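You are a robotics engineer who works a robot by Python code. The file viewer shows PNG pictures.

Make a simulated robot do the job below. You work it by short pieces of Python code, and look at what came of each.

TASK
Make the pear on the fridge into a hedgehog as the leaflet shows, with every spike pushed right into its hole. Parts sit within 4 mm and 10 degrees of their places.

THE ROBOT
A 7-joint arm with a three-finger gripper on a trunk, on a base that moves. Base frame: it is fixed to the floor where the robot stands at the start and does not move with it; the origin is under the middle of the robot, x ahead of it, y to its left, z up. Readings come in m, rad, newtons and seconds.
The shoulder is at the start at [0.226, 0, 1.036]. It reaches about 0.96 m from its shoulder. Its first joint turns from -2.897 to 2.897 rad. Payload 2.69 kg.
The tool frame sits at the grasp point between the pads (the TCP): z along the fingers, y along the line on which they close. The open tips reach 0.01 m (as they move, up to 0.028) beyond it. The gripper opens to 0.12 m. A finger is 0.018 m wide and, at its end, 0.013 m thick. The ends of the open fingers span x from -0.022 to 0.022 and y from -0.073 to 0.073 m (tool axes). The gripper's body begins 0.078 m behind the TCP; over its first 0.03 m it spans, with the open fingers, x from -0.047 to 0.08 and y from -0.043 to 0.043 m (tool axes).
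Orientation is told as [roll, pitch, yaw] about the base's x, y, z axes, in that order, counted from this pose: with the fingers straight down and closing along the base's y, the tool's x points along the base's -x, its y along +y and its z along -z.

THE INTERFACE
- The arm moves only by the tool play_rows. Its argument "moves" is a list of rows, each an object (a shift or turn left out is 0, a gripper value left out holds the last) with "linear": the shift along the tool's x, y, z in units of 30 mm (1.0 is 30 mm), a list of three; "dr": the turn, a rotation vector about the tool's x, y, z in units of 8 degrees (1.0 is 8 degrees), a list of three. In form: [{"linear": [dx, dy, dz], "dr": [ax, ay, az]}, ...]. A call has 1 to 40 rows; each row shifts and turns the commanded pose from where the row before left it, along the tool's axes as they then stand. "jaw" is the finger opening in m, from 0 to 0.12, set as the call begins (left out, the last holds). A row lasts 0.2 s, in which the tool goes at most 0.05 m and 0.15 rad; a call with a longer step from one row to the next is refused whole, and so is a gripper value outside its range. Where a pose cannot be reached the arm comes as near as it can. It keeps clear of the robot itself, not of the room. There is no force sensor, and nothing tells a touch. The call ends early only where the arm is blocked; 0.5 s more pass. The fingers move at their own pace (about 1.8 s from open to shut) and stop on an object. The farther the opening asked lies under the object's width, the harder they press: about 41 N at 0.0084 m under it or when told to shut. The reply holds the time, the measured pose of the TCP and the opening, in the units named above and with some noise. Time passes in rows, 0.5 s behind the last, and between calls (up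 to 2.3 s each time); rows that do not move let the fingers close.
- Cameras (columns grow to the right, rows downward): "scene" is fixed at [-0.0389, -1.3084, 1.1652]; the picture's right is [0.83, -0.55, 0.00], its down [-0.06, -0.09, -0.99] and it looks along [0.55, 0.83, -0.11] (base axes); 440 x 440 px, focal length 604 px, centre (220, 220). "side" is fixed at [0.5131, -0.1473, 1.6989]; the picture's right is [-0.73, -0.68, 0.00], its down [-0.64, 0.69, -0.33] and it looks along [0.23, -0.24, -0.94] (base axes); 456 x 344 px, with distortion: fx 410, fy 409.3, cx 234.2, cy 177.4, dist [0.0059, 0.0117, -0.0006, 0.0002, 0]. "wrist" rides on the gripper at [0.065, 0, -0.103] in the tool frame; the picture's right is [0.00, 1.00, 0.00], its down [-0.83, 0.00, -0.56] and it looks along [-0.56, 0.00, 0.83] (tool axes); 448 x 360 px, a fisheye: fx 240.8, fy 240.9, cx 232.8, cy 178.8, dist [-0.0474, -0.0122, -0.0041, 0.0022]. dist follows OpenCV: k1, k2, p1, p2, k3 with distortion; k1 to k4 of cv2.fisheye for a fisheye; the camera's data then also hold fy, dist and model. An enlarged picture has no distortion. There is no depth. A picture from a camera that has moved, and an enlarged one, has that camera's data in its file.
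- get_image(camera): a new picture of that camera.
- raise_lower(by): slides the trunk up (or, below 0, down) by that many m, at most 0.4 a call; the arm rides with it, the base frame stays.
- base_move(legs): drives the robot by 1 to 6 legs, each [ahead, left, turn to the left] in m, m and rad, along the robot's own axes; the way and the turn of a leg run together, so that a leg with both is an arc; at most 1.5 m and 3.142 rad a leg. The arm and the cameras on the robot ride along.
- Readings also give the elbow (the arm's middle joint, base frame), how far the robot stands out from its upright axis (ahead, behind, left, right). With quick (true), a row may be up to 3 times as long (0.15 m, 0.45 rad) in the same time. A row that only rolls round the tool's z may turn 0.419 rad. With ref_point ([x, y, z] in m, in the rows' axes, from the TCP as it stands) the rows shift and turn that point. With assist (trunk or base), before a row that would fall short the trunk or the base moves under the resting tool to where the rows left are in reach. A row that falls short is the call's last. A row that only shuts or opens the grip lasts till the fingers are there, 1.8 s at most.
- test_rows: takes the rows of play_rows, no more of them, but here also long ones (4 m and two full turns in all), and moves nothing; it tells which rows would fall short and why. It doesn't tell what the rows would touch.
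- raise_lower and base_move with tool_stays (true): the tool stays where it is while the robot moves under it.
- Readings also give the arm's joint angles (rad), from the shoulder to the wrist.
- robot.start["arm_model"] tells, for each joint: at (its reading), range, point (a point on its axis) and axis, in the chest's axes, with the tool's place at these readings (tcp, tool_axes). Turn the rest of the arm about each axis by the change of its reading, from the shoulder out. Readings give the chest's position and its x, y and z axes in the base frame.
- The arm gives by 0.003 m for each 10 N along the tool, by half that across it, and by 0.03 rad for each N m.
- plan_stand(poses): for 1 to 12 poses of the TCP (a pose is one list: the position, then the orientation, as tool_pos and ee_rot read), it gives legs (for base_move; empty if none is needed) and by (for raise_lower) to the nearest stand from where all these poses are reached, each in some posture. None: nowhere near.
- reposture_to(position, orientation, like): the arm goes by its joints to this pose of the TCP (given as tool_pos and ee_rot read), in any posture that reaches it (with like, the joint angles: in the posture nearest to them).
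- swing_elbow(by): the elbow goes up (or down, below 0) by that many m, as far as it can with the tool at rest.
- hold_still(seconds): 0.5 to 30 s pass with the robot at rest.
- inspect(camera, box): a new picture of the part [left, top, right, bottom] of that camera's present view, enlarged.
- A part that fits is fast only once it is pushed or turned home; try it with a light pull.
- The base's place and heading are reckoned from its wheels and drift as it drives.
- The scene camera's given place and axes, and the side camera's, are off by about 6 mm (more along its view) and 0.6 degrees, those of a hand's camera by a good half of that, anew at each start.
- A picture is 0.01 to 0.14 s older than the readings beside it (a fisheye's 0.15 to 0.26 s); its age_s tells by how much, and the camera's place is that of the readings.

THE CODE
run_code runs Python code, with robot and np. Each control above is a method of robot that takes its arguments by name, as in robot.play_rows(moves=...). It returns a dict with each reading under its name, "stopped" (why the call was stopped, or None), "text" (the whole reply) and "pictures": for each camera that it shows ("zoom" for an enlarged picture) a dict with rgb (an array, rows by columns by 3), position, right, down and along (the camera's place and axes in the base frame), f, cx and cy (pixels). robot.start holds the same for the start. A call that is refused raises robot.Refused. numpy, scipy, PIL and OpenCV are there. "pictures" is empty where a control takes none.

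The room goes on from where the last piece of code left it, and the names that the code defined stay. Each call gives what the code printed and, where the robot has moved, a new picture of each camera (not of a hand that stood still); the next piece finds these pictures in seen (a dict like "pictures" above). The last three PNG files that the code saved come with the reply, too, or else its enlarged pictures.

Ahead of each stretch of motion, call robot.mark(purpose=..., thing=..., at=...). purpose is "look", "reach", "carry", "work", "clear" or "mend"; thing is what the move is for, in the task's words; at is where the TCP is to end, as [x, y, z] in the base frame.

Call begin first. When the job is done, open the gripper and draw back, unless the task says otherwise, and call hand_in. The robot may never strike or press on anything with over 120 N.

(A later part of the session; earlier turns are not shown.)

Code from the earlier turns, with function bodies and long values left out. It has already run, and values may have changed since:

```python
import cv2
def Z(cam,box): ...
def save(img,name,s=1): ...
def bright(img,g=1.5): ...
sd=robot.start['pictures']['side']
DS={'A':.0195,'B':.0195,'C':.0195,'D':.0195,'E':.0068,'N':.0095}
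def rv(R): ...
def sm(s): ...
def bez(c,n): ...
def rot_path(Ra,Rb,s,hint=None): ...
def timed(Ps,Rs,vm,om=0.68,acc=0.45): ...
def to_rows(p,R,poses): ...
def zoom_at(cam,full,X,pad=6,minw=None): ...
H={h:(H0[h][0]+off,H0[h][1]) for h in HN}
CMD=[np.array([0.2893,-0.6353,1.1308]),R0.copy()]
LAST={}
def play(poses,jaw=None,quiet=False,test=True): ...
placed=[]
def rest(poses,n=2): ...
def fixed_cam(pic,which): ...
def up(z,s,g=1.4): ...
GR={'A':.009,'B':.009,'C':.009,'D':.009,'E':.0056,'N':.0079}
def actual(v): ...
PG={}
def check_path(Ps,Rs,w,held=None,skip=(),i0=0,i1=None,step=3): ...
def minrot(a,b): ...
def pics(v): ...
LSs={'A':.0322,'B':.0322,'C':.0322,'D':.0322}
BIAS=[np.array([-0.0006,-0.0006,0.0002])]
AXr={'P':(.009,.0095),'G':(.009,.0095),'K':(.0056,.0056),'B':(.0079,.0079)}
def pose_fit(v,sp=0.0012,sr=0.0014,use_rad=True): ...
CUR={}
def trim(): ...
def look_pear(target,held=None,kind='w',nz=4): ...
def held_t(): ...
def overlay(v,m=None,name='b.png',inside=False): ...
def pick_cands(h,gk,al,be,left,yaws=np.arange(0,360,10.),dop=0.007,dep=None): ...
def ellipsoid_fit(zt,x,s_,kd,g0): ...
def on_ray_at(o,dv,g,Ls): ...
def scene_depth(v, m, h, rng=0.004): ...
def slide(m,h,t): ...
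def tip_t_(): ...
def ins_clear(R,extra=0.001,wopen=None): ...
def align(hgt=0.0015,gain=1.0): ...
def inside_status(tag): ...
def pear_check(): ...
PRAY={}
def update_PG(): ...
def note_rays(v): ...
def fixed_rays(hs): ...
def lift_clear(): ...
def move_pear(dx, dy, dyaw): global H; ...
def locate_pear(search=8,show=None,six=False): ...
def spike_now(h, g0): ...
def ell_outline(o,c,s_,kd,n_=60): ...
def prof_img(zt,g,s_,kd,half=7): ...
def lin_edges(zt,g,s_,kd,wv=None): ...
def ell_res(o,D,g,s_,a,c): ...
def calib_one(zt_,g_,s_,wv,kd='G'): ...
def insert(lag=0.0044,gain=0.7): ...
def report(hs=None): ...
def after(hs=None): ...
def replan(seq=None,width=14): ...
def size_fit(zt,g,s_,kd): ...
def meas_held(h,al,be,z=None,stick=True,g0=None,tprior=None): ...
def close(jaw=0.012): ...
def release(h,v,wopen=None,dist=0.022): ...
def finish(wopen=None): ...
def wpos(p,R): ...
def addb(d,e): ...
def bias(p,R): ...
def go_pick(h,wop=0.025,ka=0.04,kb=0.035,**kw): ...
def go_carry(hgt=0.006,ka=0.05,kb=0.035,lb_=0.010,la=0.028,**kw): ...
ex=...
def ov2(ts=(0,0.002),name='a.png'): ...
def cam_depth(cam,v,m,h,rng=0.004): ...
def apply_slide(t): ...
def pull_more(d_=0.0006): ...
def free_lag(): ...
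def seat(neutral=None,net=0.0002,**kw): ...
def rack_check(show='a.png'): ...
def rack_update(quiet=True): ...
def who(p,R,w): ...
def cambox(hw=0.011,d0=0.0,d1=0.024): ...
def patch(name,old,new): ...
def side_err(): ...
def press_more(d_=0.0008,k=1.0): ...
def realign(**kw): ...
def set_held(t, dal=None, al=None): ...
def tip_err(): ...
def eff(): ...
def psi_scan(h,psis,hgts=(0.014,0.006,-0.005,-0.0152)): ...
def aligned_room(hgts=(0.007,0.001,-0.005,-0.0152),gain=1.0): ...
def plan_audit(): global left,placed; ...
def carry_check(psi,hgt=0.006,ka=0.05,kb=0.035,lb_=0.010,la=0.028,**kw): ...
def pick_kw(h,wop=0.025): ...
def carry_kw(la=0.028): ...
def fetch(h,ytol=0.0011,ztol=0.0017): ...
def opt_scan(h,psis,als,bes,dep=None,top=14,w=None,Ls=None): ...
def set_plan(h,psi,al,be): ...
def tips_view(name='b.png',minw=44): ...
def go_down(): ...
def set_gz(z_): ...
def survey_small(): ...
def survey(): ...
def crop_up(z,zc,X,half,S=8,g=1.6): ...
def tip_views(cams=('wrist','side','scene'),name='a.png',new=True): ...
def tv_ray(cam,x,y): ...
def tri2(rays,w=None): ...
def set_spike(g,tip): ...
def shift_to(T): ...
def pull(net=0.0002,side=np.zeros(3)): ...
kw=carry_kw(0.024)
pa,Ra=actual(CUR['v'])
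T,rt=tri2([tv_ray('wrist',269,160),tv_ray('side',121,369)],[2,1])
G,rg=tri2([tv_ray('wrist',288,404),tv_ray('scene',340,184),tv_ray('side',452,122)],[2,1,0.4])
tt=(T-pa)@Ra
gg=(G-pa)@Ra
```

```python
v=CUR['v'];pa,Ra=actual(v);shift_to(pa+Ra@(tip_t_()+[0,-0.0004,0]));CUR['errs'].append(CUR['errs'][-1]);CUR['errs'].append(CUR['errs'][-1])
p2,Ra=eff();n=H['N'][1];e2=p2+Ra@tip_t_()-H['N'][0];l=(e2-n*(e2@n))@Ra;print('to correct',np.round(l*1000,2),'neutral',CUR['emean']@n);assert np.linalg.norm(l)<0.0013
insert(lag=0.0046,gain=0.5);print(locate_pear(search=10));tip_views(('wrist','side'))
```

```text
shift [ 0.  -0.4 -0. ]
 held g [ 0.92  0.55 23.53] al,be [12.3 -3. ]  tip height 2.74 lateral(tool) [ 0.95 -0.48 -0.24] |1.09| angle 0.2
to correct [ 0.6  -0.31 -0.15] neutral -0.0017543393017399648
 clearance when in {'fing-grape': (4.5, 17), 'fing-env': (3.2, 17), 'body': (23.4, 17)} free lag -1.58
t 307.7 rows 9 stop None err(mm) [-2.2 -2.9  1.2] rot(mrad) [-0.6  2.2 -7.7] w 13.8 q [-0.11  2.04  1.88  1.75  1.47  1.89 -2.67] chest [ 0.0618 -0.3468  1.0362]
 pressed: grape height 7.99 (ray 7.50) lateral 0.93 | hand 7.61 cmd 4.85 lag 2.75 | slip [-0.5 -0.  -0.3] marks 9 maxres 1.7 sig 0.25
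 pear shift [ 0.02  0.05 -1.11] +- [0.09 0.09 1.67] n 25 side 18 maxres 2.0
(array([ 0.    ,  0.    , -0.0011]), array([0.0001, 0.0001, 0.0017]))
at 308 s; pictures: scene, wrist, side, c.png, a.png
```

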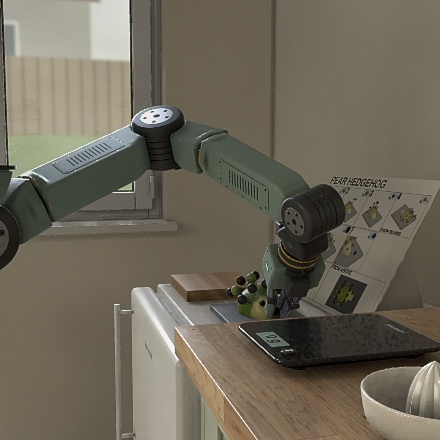

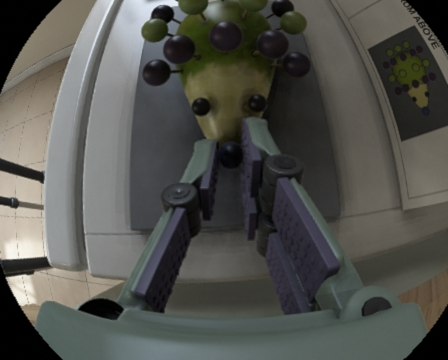

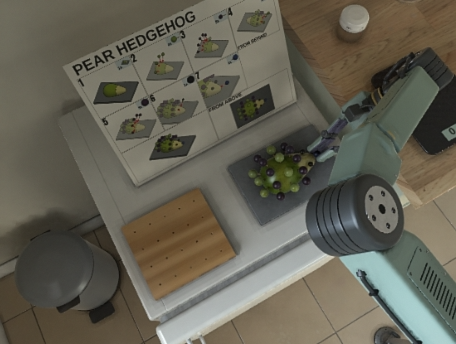

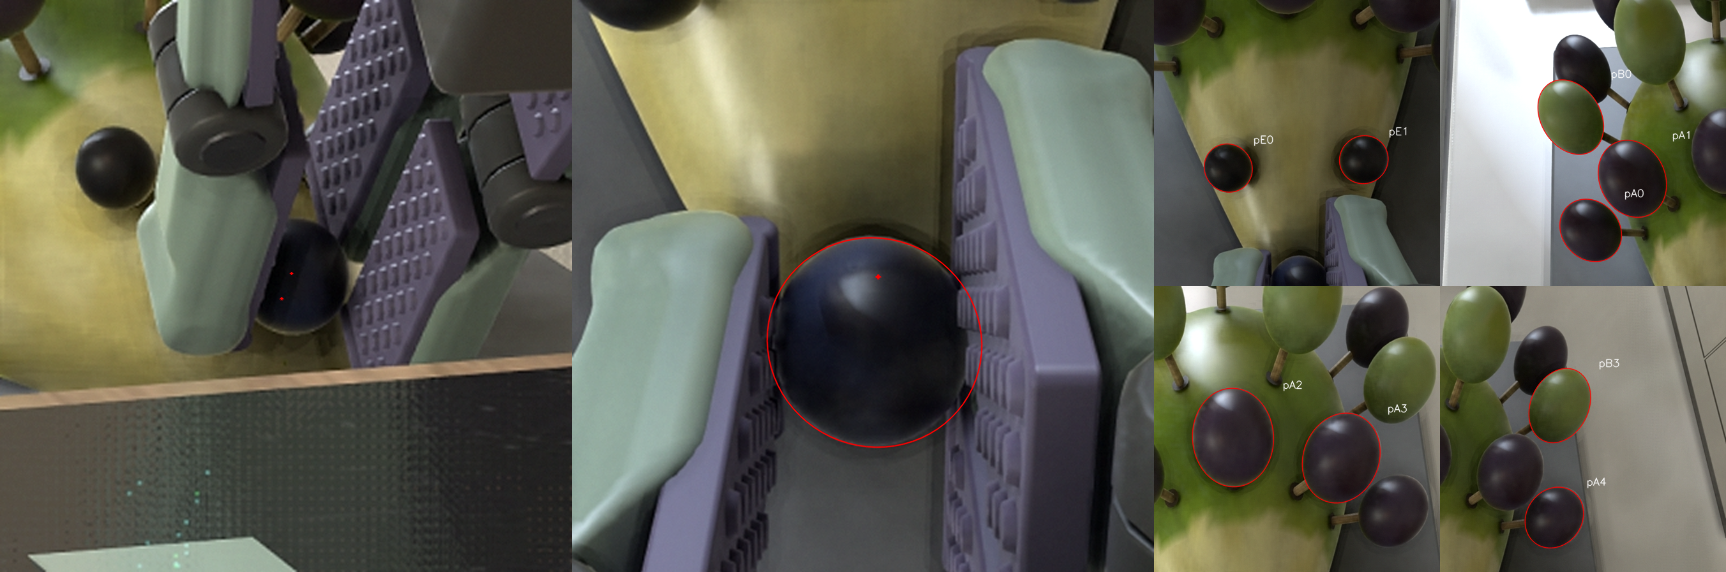

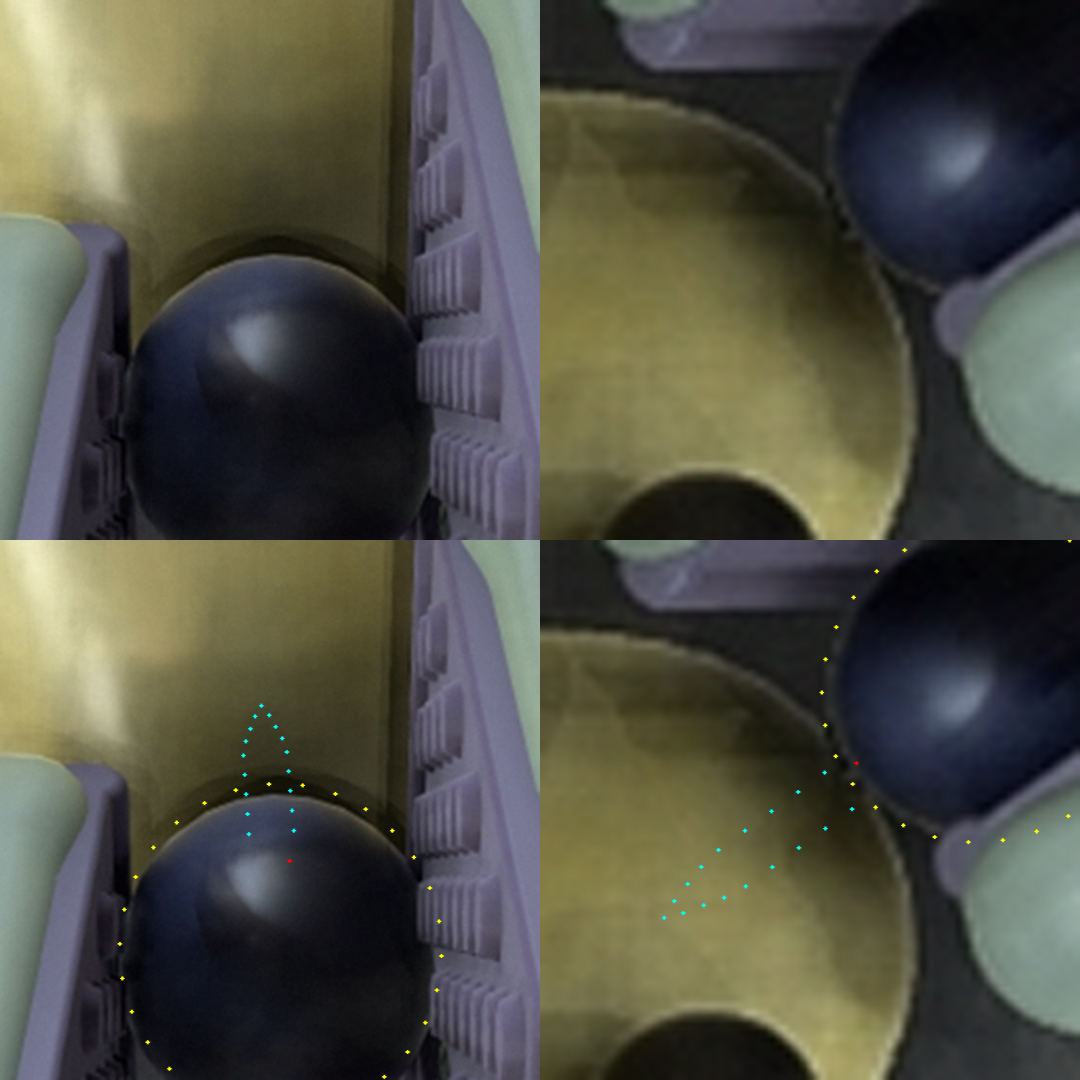

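```python
CUR['neutral']=-0.0012;pull(0.0002);print(locate_pear(search=10));tip_views(('wrist','side'))
```

```text
t 308.6 rows 4 stop None err(mm) [-1.   0.3 -1.2] rot(mrad) [ 4.6  1.7 -3.3] w 13.8 q [-0.11  2.04  1.89  1.75  1.47  1.9  -2.67] chest [ 0.0621 -0.3464  1.0362]
 pulled: grape height 7.91 (ray 7.52) lateral 0.84 | hand 7.53 cmd 9.01 lag -1.48 | slip [-0.5 -0.  -0.3] marks 9 maxres 1.8 sig 0.25
 spike moved by -0.08
 pear shift [-0.    0.05 -0.72] +- [0.09 0.09 1.66] n 25 side 18 maxres 1.0
(array([-0.    ,  0.    , -0.0007]), array([0.0001, 0.0001, 0.0017]))
at 309 s; pictures: scene, wrist, side, c.png, a.png
```

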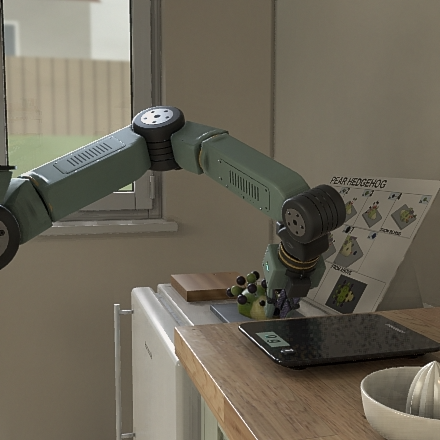

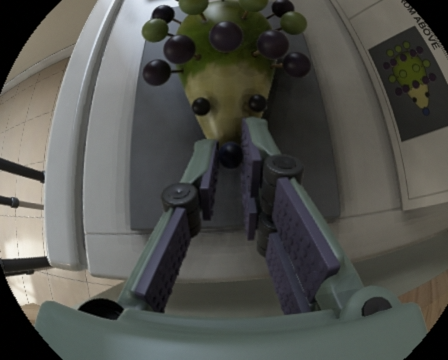

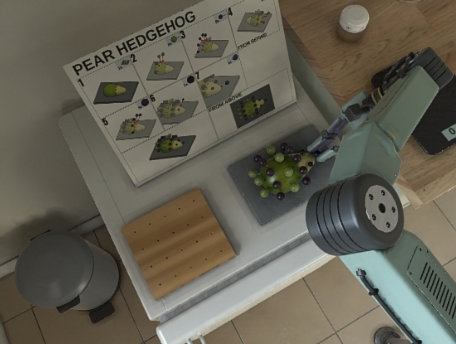

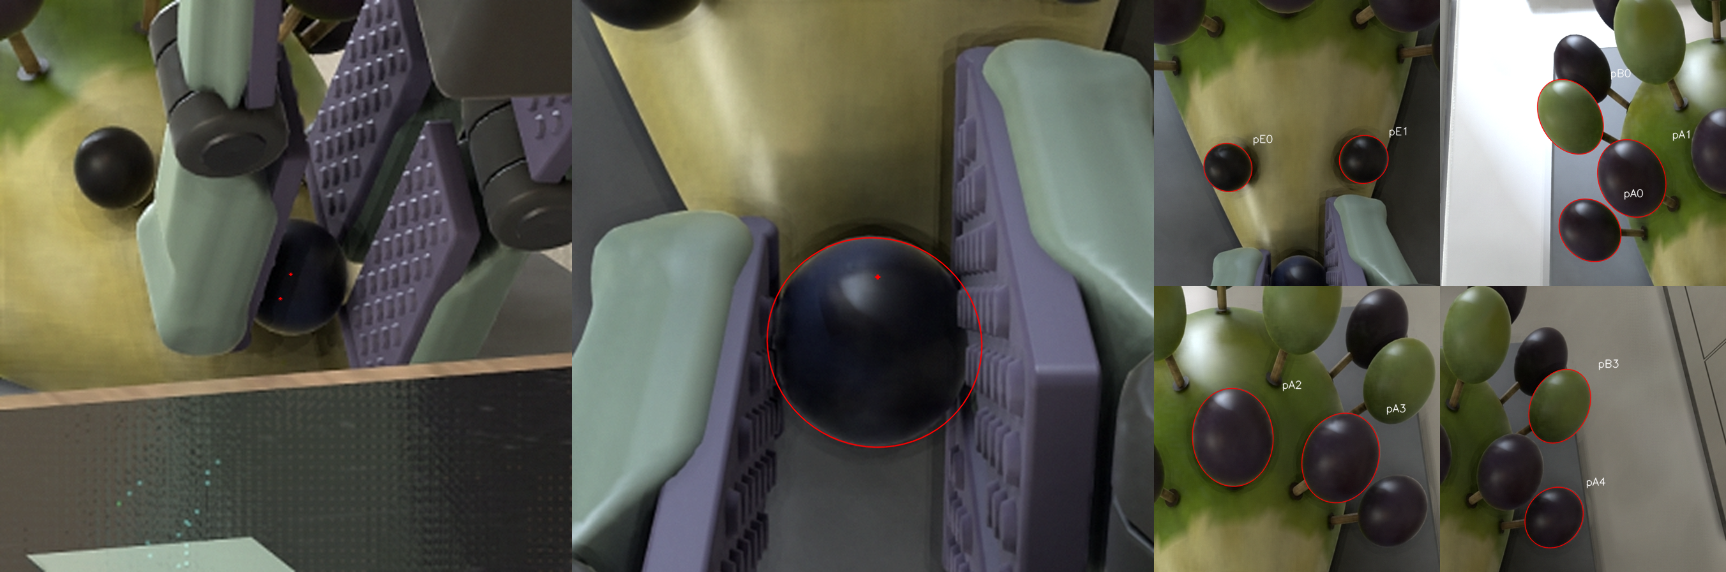

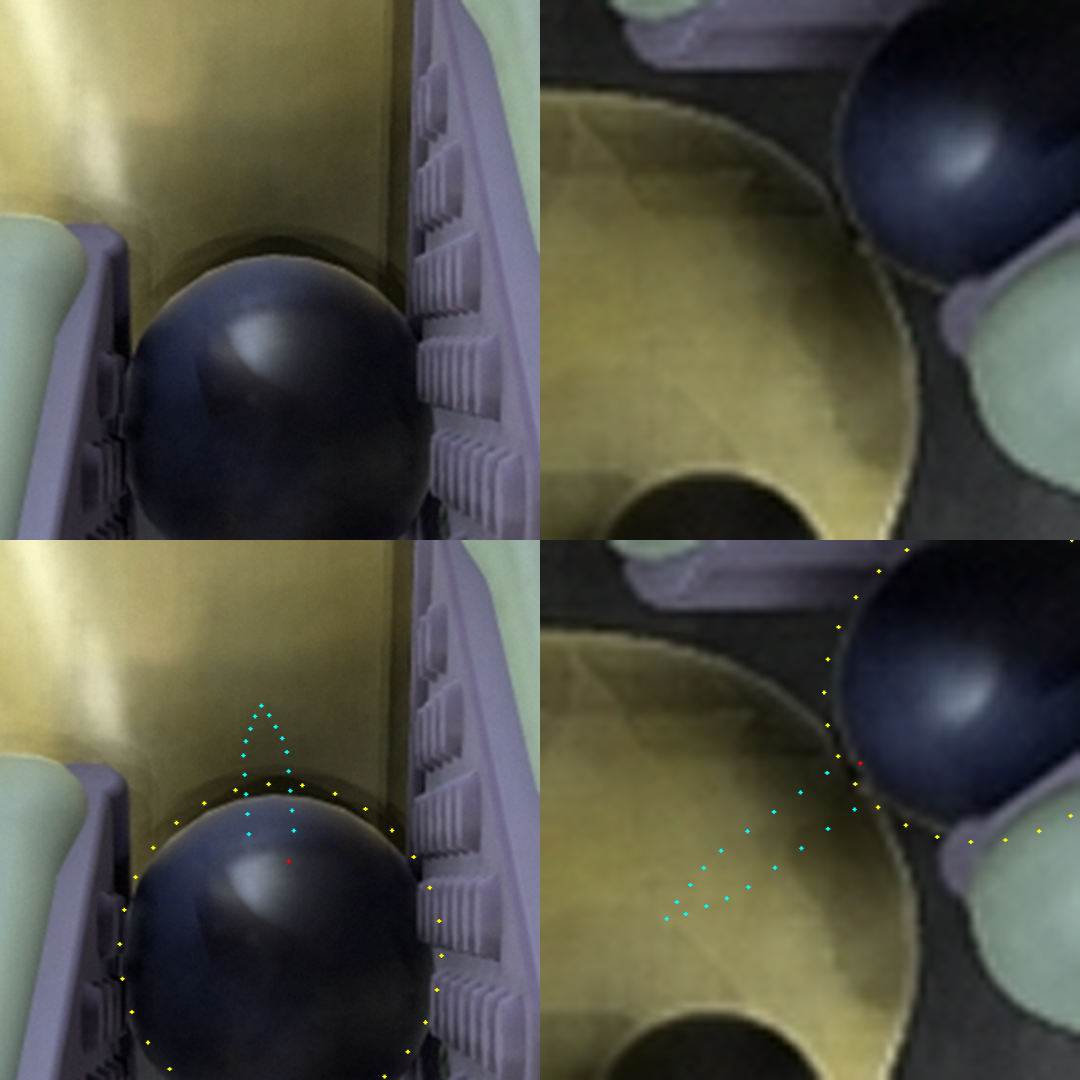

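```python
CUR['fixed']=False;finish(0.024)
dv=LAST['out'];p1=CMD[0]+dv*0.05+np.array([-0.05,-0.02,0.10]);Ps=bez([CMD[0],CMD[0]+dv*0.05,p1-np.array([-0.02,0,0.04]),p1],120);Rs=np.tile(CMD[1],(120,1,1))
w=np.minimum(0.08,0.024+np.linalg.norm(Ps-Ps[0],axis=1)*1.5);ck=check_path(Ps,Rs,w,step=2);print(ck,check_path(Ps,Rs,0.08,step=2))
assert ck['fing-grape'][0]>5 and ck['fing-env'][0]>5 and ck['body'][0]>15
robot.mark(purpose="clear",thing="hedgehog",at=[float(a) for a in p1])
play(rest(timed(Ps,Rs,0.15),1),jaw=0.08)
```

```text
release open 24.0 f 0.00 {'fing-grape': (4.7, 0), 'fing-env': (6.5, 0), 'body': (24.1, 0)} own 3.6
t 310.5 rows 5 stop None err(mm) [-2.   0.9 -0.6] rot(mrad) [ 4.6  1.7 -3.3] w 24.0 q [-0.08  2.06  1.87  1.73  1.44  1.92 -2.67] chest [ 0.0619 -0.3465  1.0362]
{'fing-grape': (14.2, 0), 'fing-env': (24.7, 0), 'body': (41.4, 0)} {'fing-grape': (35.1, 0), 'fing-env': (24.7, 0), 'body': (41.4, 0)}
Traceback (most recent call last):
  File "code172", line 6, in <module>
    play(rest(timed(Ps,Rs,0.15),1),jaw=0.08)
    ~~~~^^^^^^^^^^^^^^^^^^^^^^^^^^^^^^^^^^^^
  File "code24", line 7, in play
    if 'every row is in reach' not in tx: raise RuntimeError(tx)
                                          ^^^^^^^^^^^^^^^^^^^^^^
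RuntimeError: would fall short: row 5, 6, 7, 8 (row 5: joint 2, 6 at its end (1 is at the shoulder); short by 0.022 m and 0.0 rad; another posture of the arm reaches the last pose; with assist the robot looks for a place from which the rows are in reach)
at 311 s; pictures: scene, wrist, side
```

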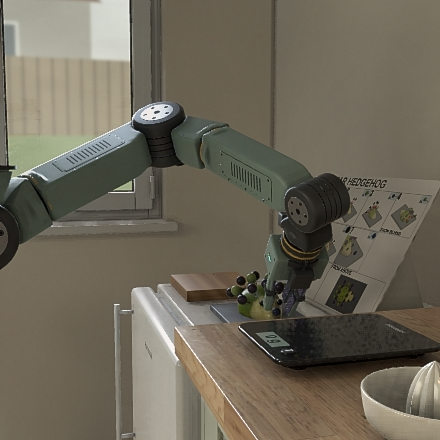

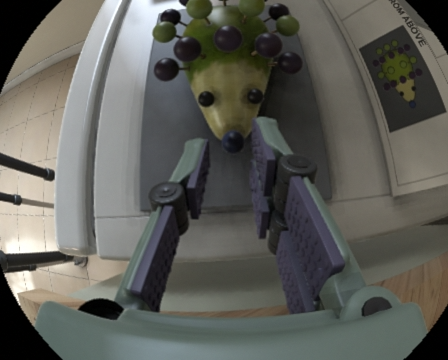

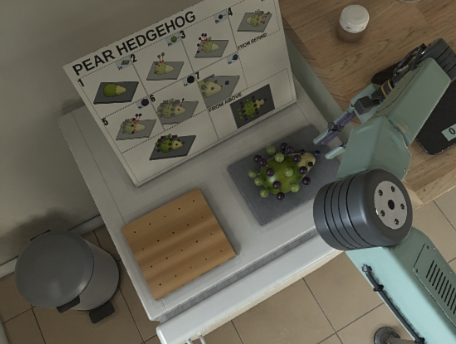

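```python
PRAY_old=PRAY;PRAY={};CUR['inside']=False
GR['N']=0.0077;fixed_rays(placed);v=look_pear('N',held=None);pose_fit(v);note_rays(v);fresh={k:len(r_) for k,r_ in PRAY.items()}
for h in placed:
    dev=[float(np.linalg.norm(np.cross(PG[h]-o,dv_)))*1000 for o,dv_,_ in PRAY.get(h,[])]
    print(h,'fresh rays miss earlier place by',np.round(dev,2))
for k,r_ in PRAY.items(): PRAY_old.setdefault(k,[]).extend(r_)
PRAY=PRAY_old;update_PG();report()
dv=LAST['out']
for d_,f in (([-0.10,0.0,0.07],0.3),([-0.10,0.02,0.09],0.5),([-0.12,0.0,0.10],0.6),([-0.08,0,0.1],0.6)):
    p1=CMD[0]+dv*0.03+np.array(d_);R1=ex(f*rv(minrot(CMD[1][:,2],np.array([0,0,-1.]))))@CMD[1];Ps=bez([CMD[0],CMD[0]+dv*0.04,p1+np.array([0.04,0,-0.02]),p1],120);Rs=rot_path(CMD[1],R1,sm(np.linspace(0,1,120)))
    print(d_,f,check_path(Ps,Rs,0.08,step=2),robot.test_rows(moves=to_rows(CMD[0],CMD[1],timed(Ps,Rs,0.15)))['text'][:90])
z=zoom_at('side',fixed_cam(sd,'side'),np.array(list(PG.values())),pad=12);a=up(z,2.2,1.6);z=Z('wrist',[130,0,330,170]);b=up(z,2.2,1.5);hh=min(len(a),len(b));save(np.hstack([a[:hh],b[:hh]]),'a.png')
```

```text
B1 fresh rays miss earlier place by [0.18 0.04]
B0 fresh rays miss earlier place by [0.22 0.15 0.21]
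B2 fresh rays miss earlier place by [0.11]
B3 fresh rays miss earlier place by [0.1  0.19]
C4 fresh rays miss earlier place by [0.25]
C0 fresh rays miss earlier place by [0.42 0.11 0.08]
C1 fresh rays miss earlier place by [0.19 0.17]
C2 fresh rays miss earlier place by [0.43]
C3 fresh rays miss earlier place by [0.03]
D0 fresh rays miss earlier place by [0.04]
D2 fresh rays miss earlier place by [0.06]
D1 fresh rays miss earlier place by [0.09]
A4 fresh rays miss earlier place by [0.1  0.14]
A0 fresh rays miss earlier place by [0.13 0.12 0.09]
A1 fresh rays miss earlier place by [0.03 0.01 0.12]
A3 fresh rays miss earlier place by [0.38]
A2 fresh rays miss earlier place by [0.06 0.34]
E0 fresh rays miss earlier place by [0.05 0.05]
E1 fresh rays miss earlier place by [0.05 0.15 0.2 ]
N fresh rays miss earlier place by [0.33 0.24 0.32]
  B1 height 17.91 sag 0.12 side -0.57 rays 26
  B0 height 18.01 sag 0.58 side -0.29 rays 20
  B2 height 17.75 sag 0.24 side 0.48 rays 21
  B3 height 17.82 sag 0.44 side 0.39 rays 19
  C4 height 17.62 sag 0.03 side 0.46 rays 12
  C0 height 17.80 sag 0.00 side -0.24 rays 14
  C1 height 17.92 sag 0.24 side -0.21 rays 15
  C2 height 18.07 sag 0.80 side 0.13 rays 14
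  C3 height 18.05 sag 0.21 side 0.29 rays 14
  D0 height 17.80 sag -0.17 side 0.06 rays 5
  D2 height 17.76 sag -0.27 side 0.16 rays 9
  D1 height 17.92 sag -0.77 side 0.07 rays 5
  A4 height 17.82 sag 0.05 side 0.28 rays 16
  A0 height 17.95 sag 0.01 side -0.09 rays 7
  A1 height 17.91 sag -0.04 side 0.20 rays 8
  A3 height 17.66 sag 0.05 side -0.57 rays 9
  A2 height 17.80 sag 0.08 side 0.14 rays 7
  E0 height 5.85 sag 0.01 side -0.07 rays 9
  E1 height 5.90 sag -0.11 side 0.23 rays 9
  N height 7.76 sag -0.09 side -0.09 rays 4
[-0.1, 0.0, 0.07] 0.3 {'fing-grape': (35.1, 0), 'fing-env': (24.7, 0), 'body': (41.4, 0)} every row is in reach
[-0.1, 0.02, 0.09] 0.5 {'fing-grape': (35.1, 0), 'fing-env': (24.7, 0), 'body': (41.4, 0)} every row is in reach
[-0.12, 0.0, 0.1] 0.6 {'fing-grape': (35.1, 0), 'fing-env': (24.7, 0), 'body': (41.4, 0)} every row is in reach
[-0.08, 0, 0.1] 0.6 {'fing-grape': (35.1, 0), 'fing-env': (24.7, 0), 'body': (41.4, 0)} every row is in reach
at 311 s; pictures: scene, wrist, side, a.png
```

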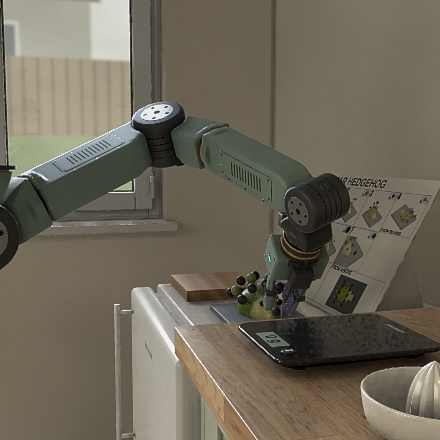

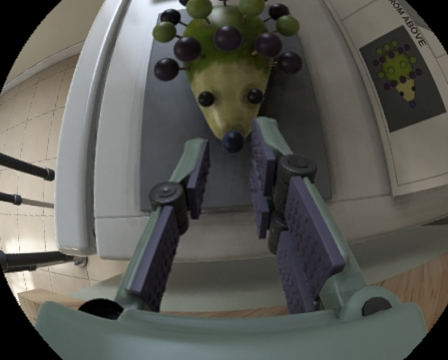

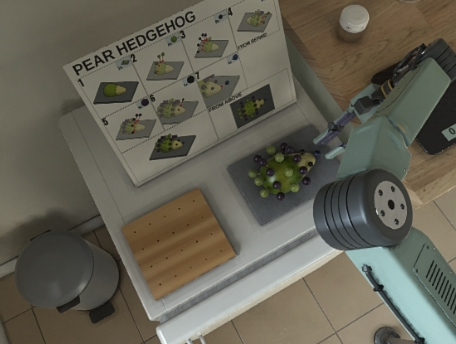

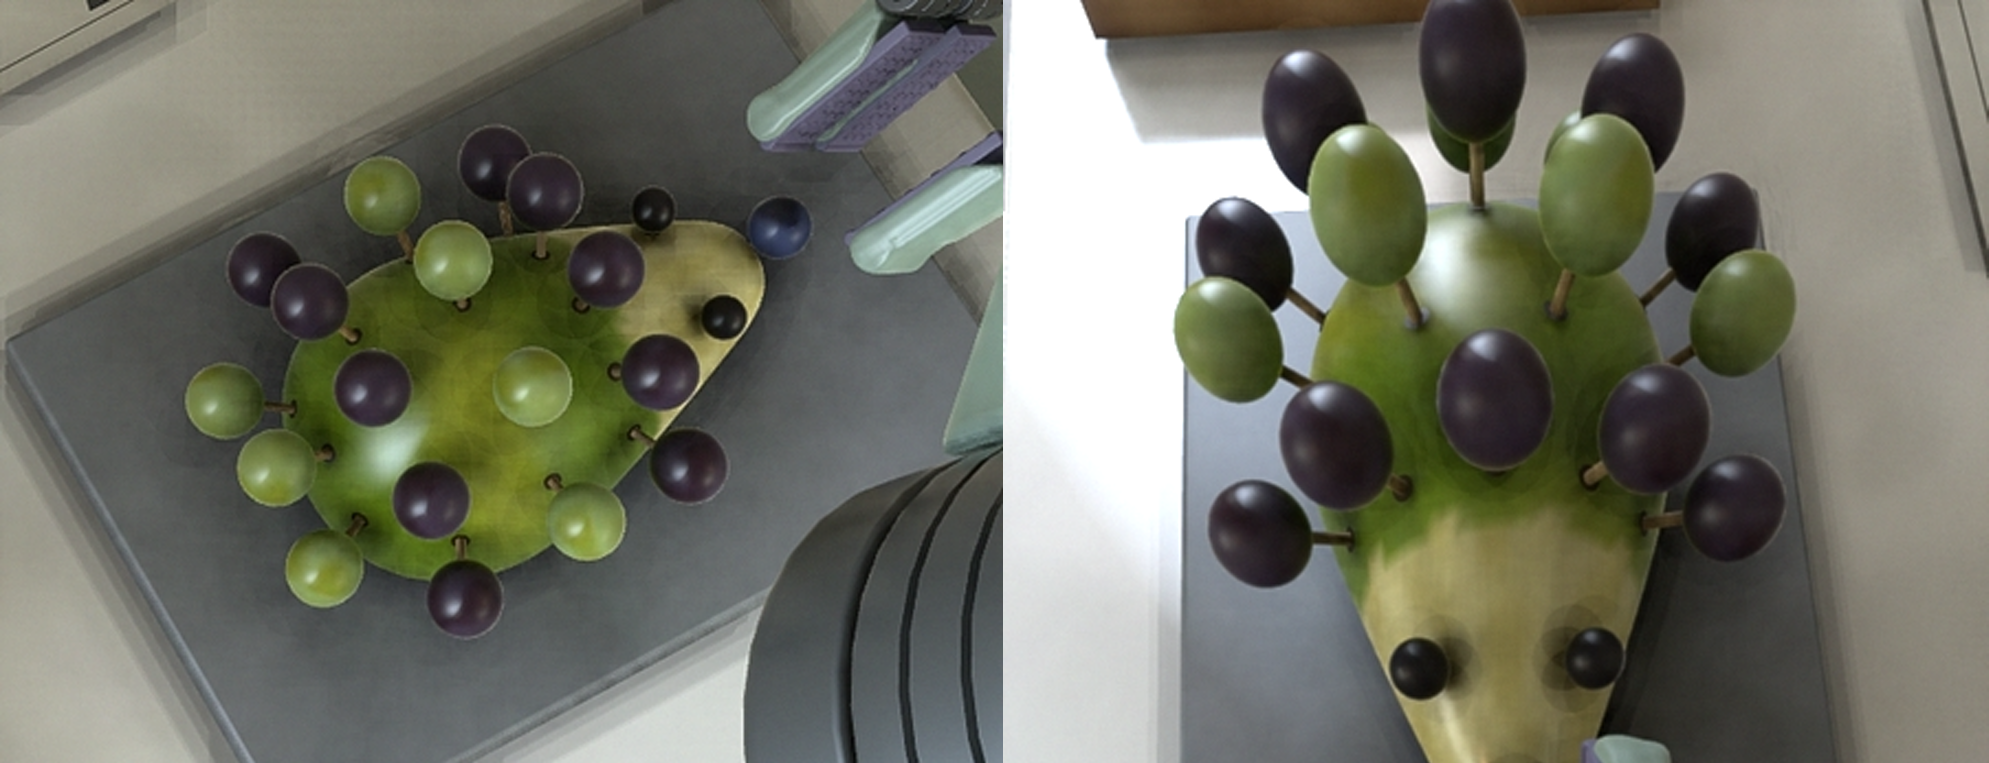

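```python
p1=CMD[0]+dv*0.03+np.array([-0.12,0.0,0.10]);R1=ex(0.6*rv(minrot(CMD[1][:,2],np.array([0,0,-1.]))))@CMD[1];Ps=bez([CMD[0],CMD[0]+dv*0.04,p1+np.array([0.04,0,-0.02]),p1],120);Rs=rot_path(CMD[1],R1,sm(np.linspace(0,1,120)))
robot.mark(purpose="clear",thing="hedgehog",at=[float(a) for a in p1])
play(timed(Ps,Rs,0.15),jaw=0.08)
a=Z('side',[60,0,310,190]);b=Z('side',[225,70,335,215]);c=Z('scene',[215,255,310,330])
save(np.hstack([cv2.resize(bright(a['rgb'],1.4),(1000,760)),cv2.resize(bright(c['rgb'],1.4),None,fx=760/c['rgb'].shape[0],fy=760/c['rgb'].shape[0])]),'a.png')
d1=Z('side',[228,80,282,130]);d2=Z('side',[240,135,325,210]);save(np.hstack([cv2.resize(bright(x_['rgb'],1.6),None,fx=700/x_['rgb'].shape[0],fy=700/x_['rgb'].shape[0]) for x_ in (d1,d2)]),'b.png')
```

```text
t 312.5 rows 8 stop None err(mm) [-2.6 -2.2 -1.6] rot(mrad) [ 4.3 -3.3 -5.3] w 80.8 q [-0.37  2.16  1.31  1.93  1.03  1.87 -2.81] chest [ 0.0625 -0.3455  1.0371]
at 312 s; pictures: scene, wrist, side, a.png, b.png
```

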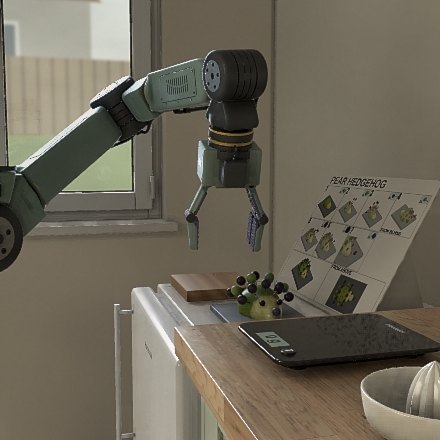

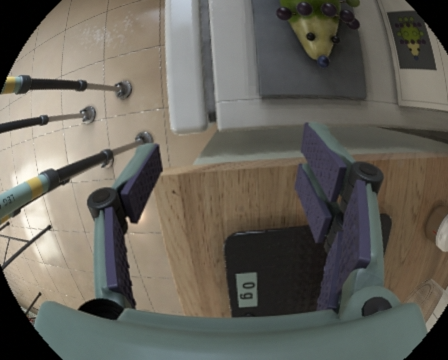

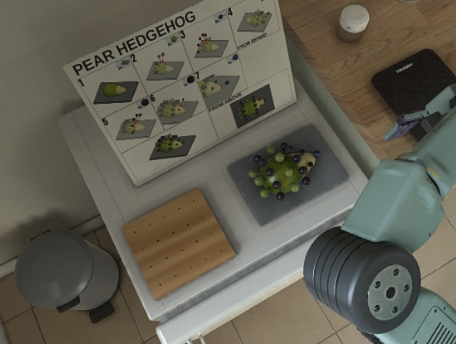

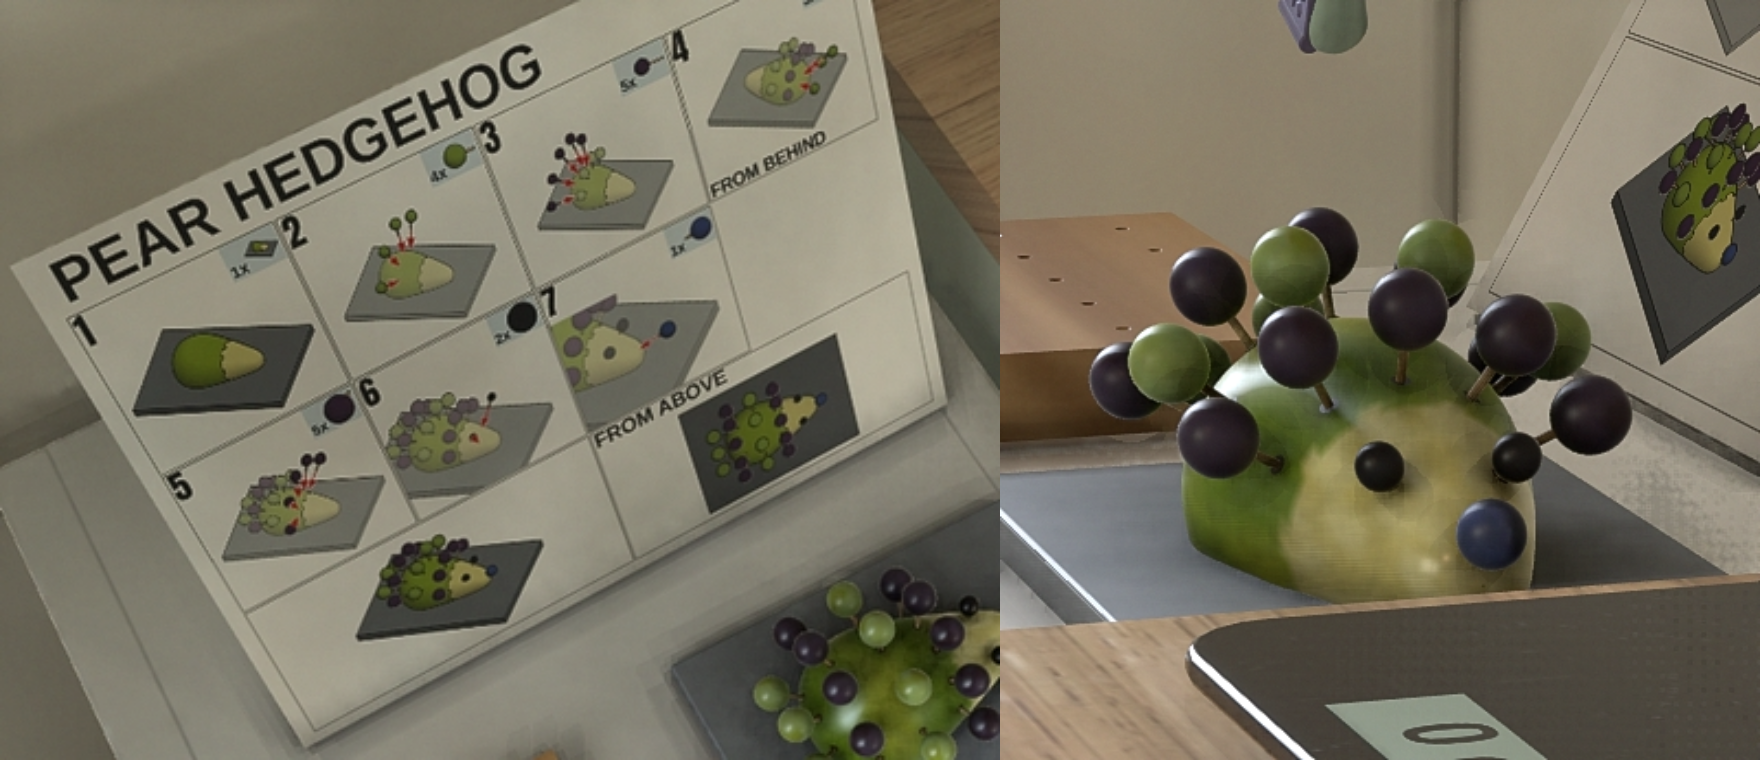

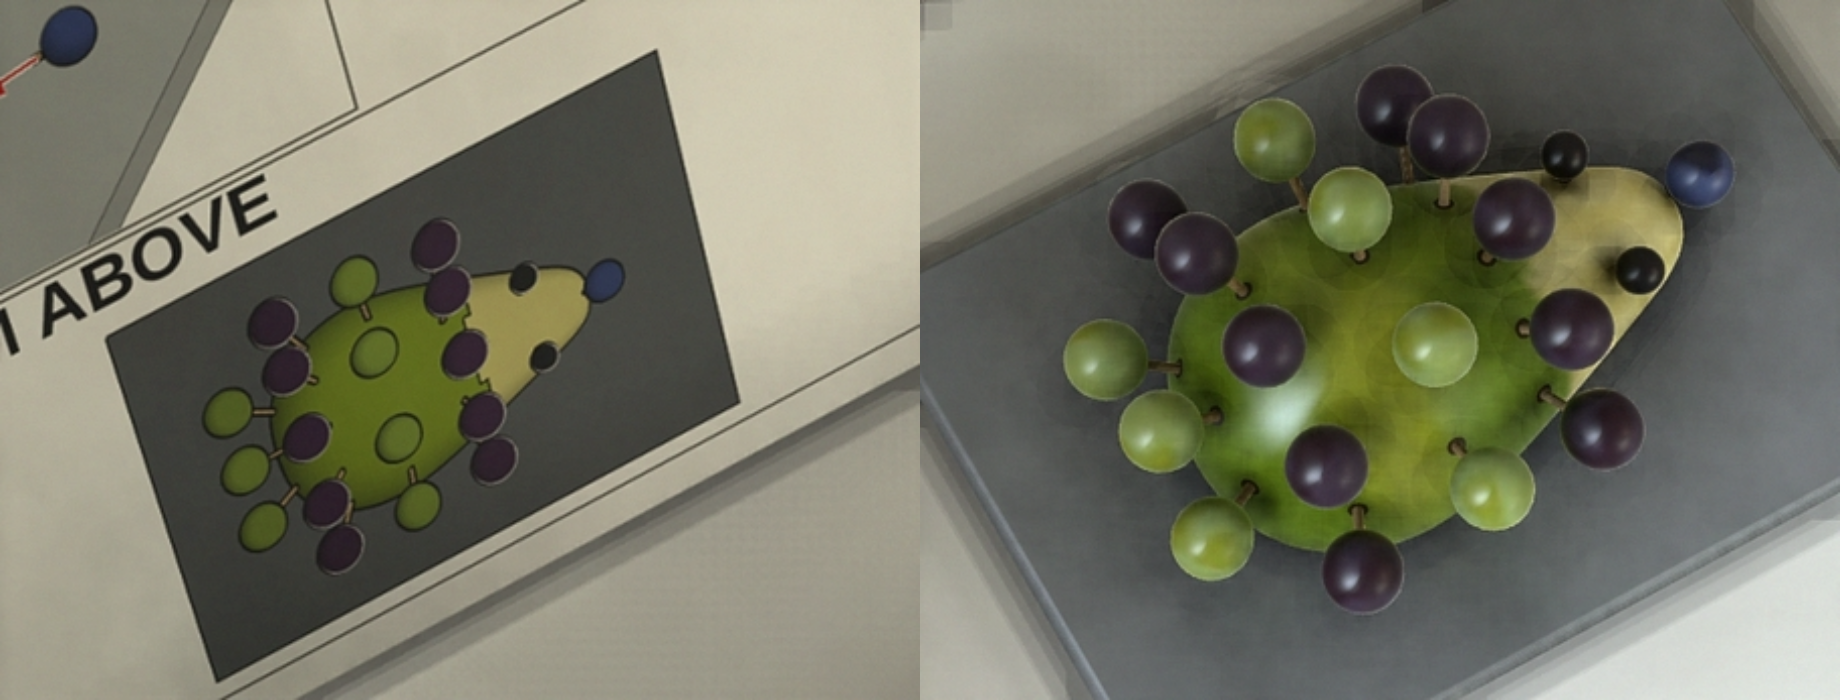

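Request:
hand_in()

```text
Handed in.
```

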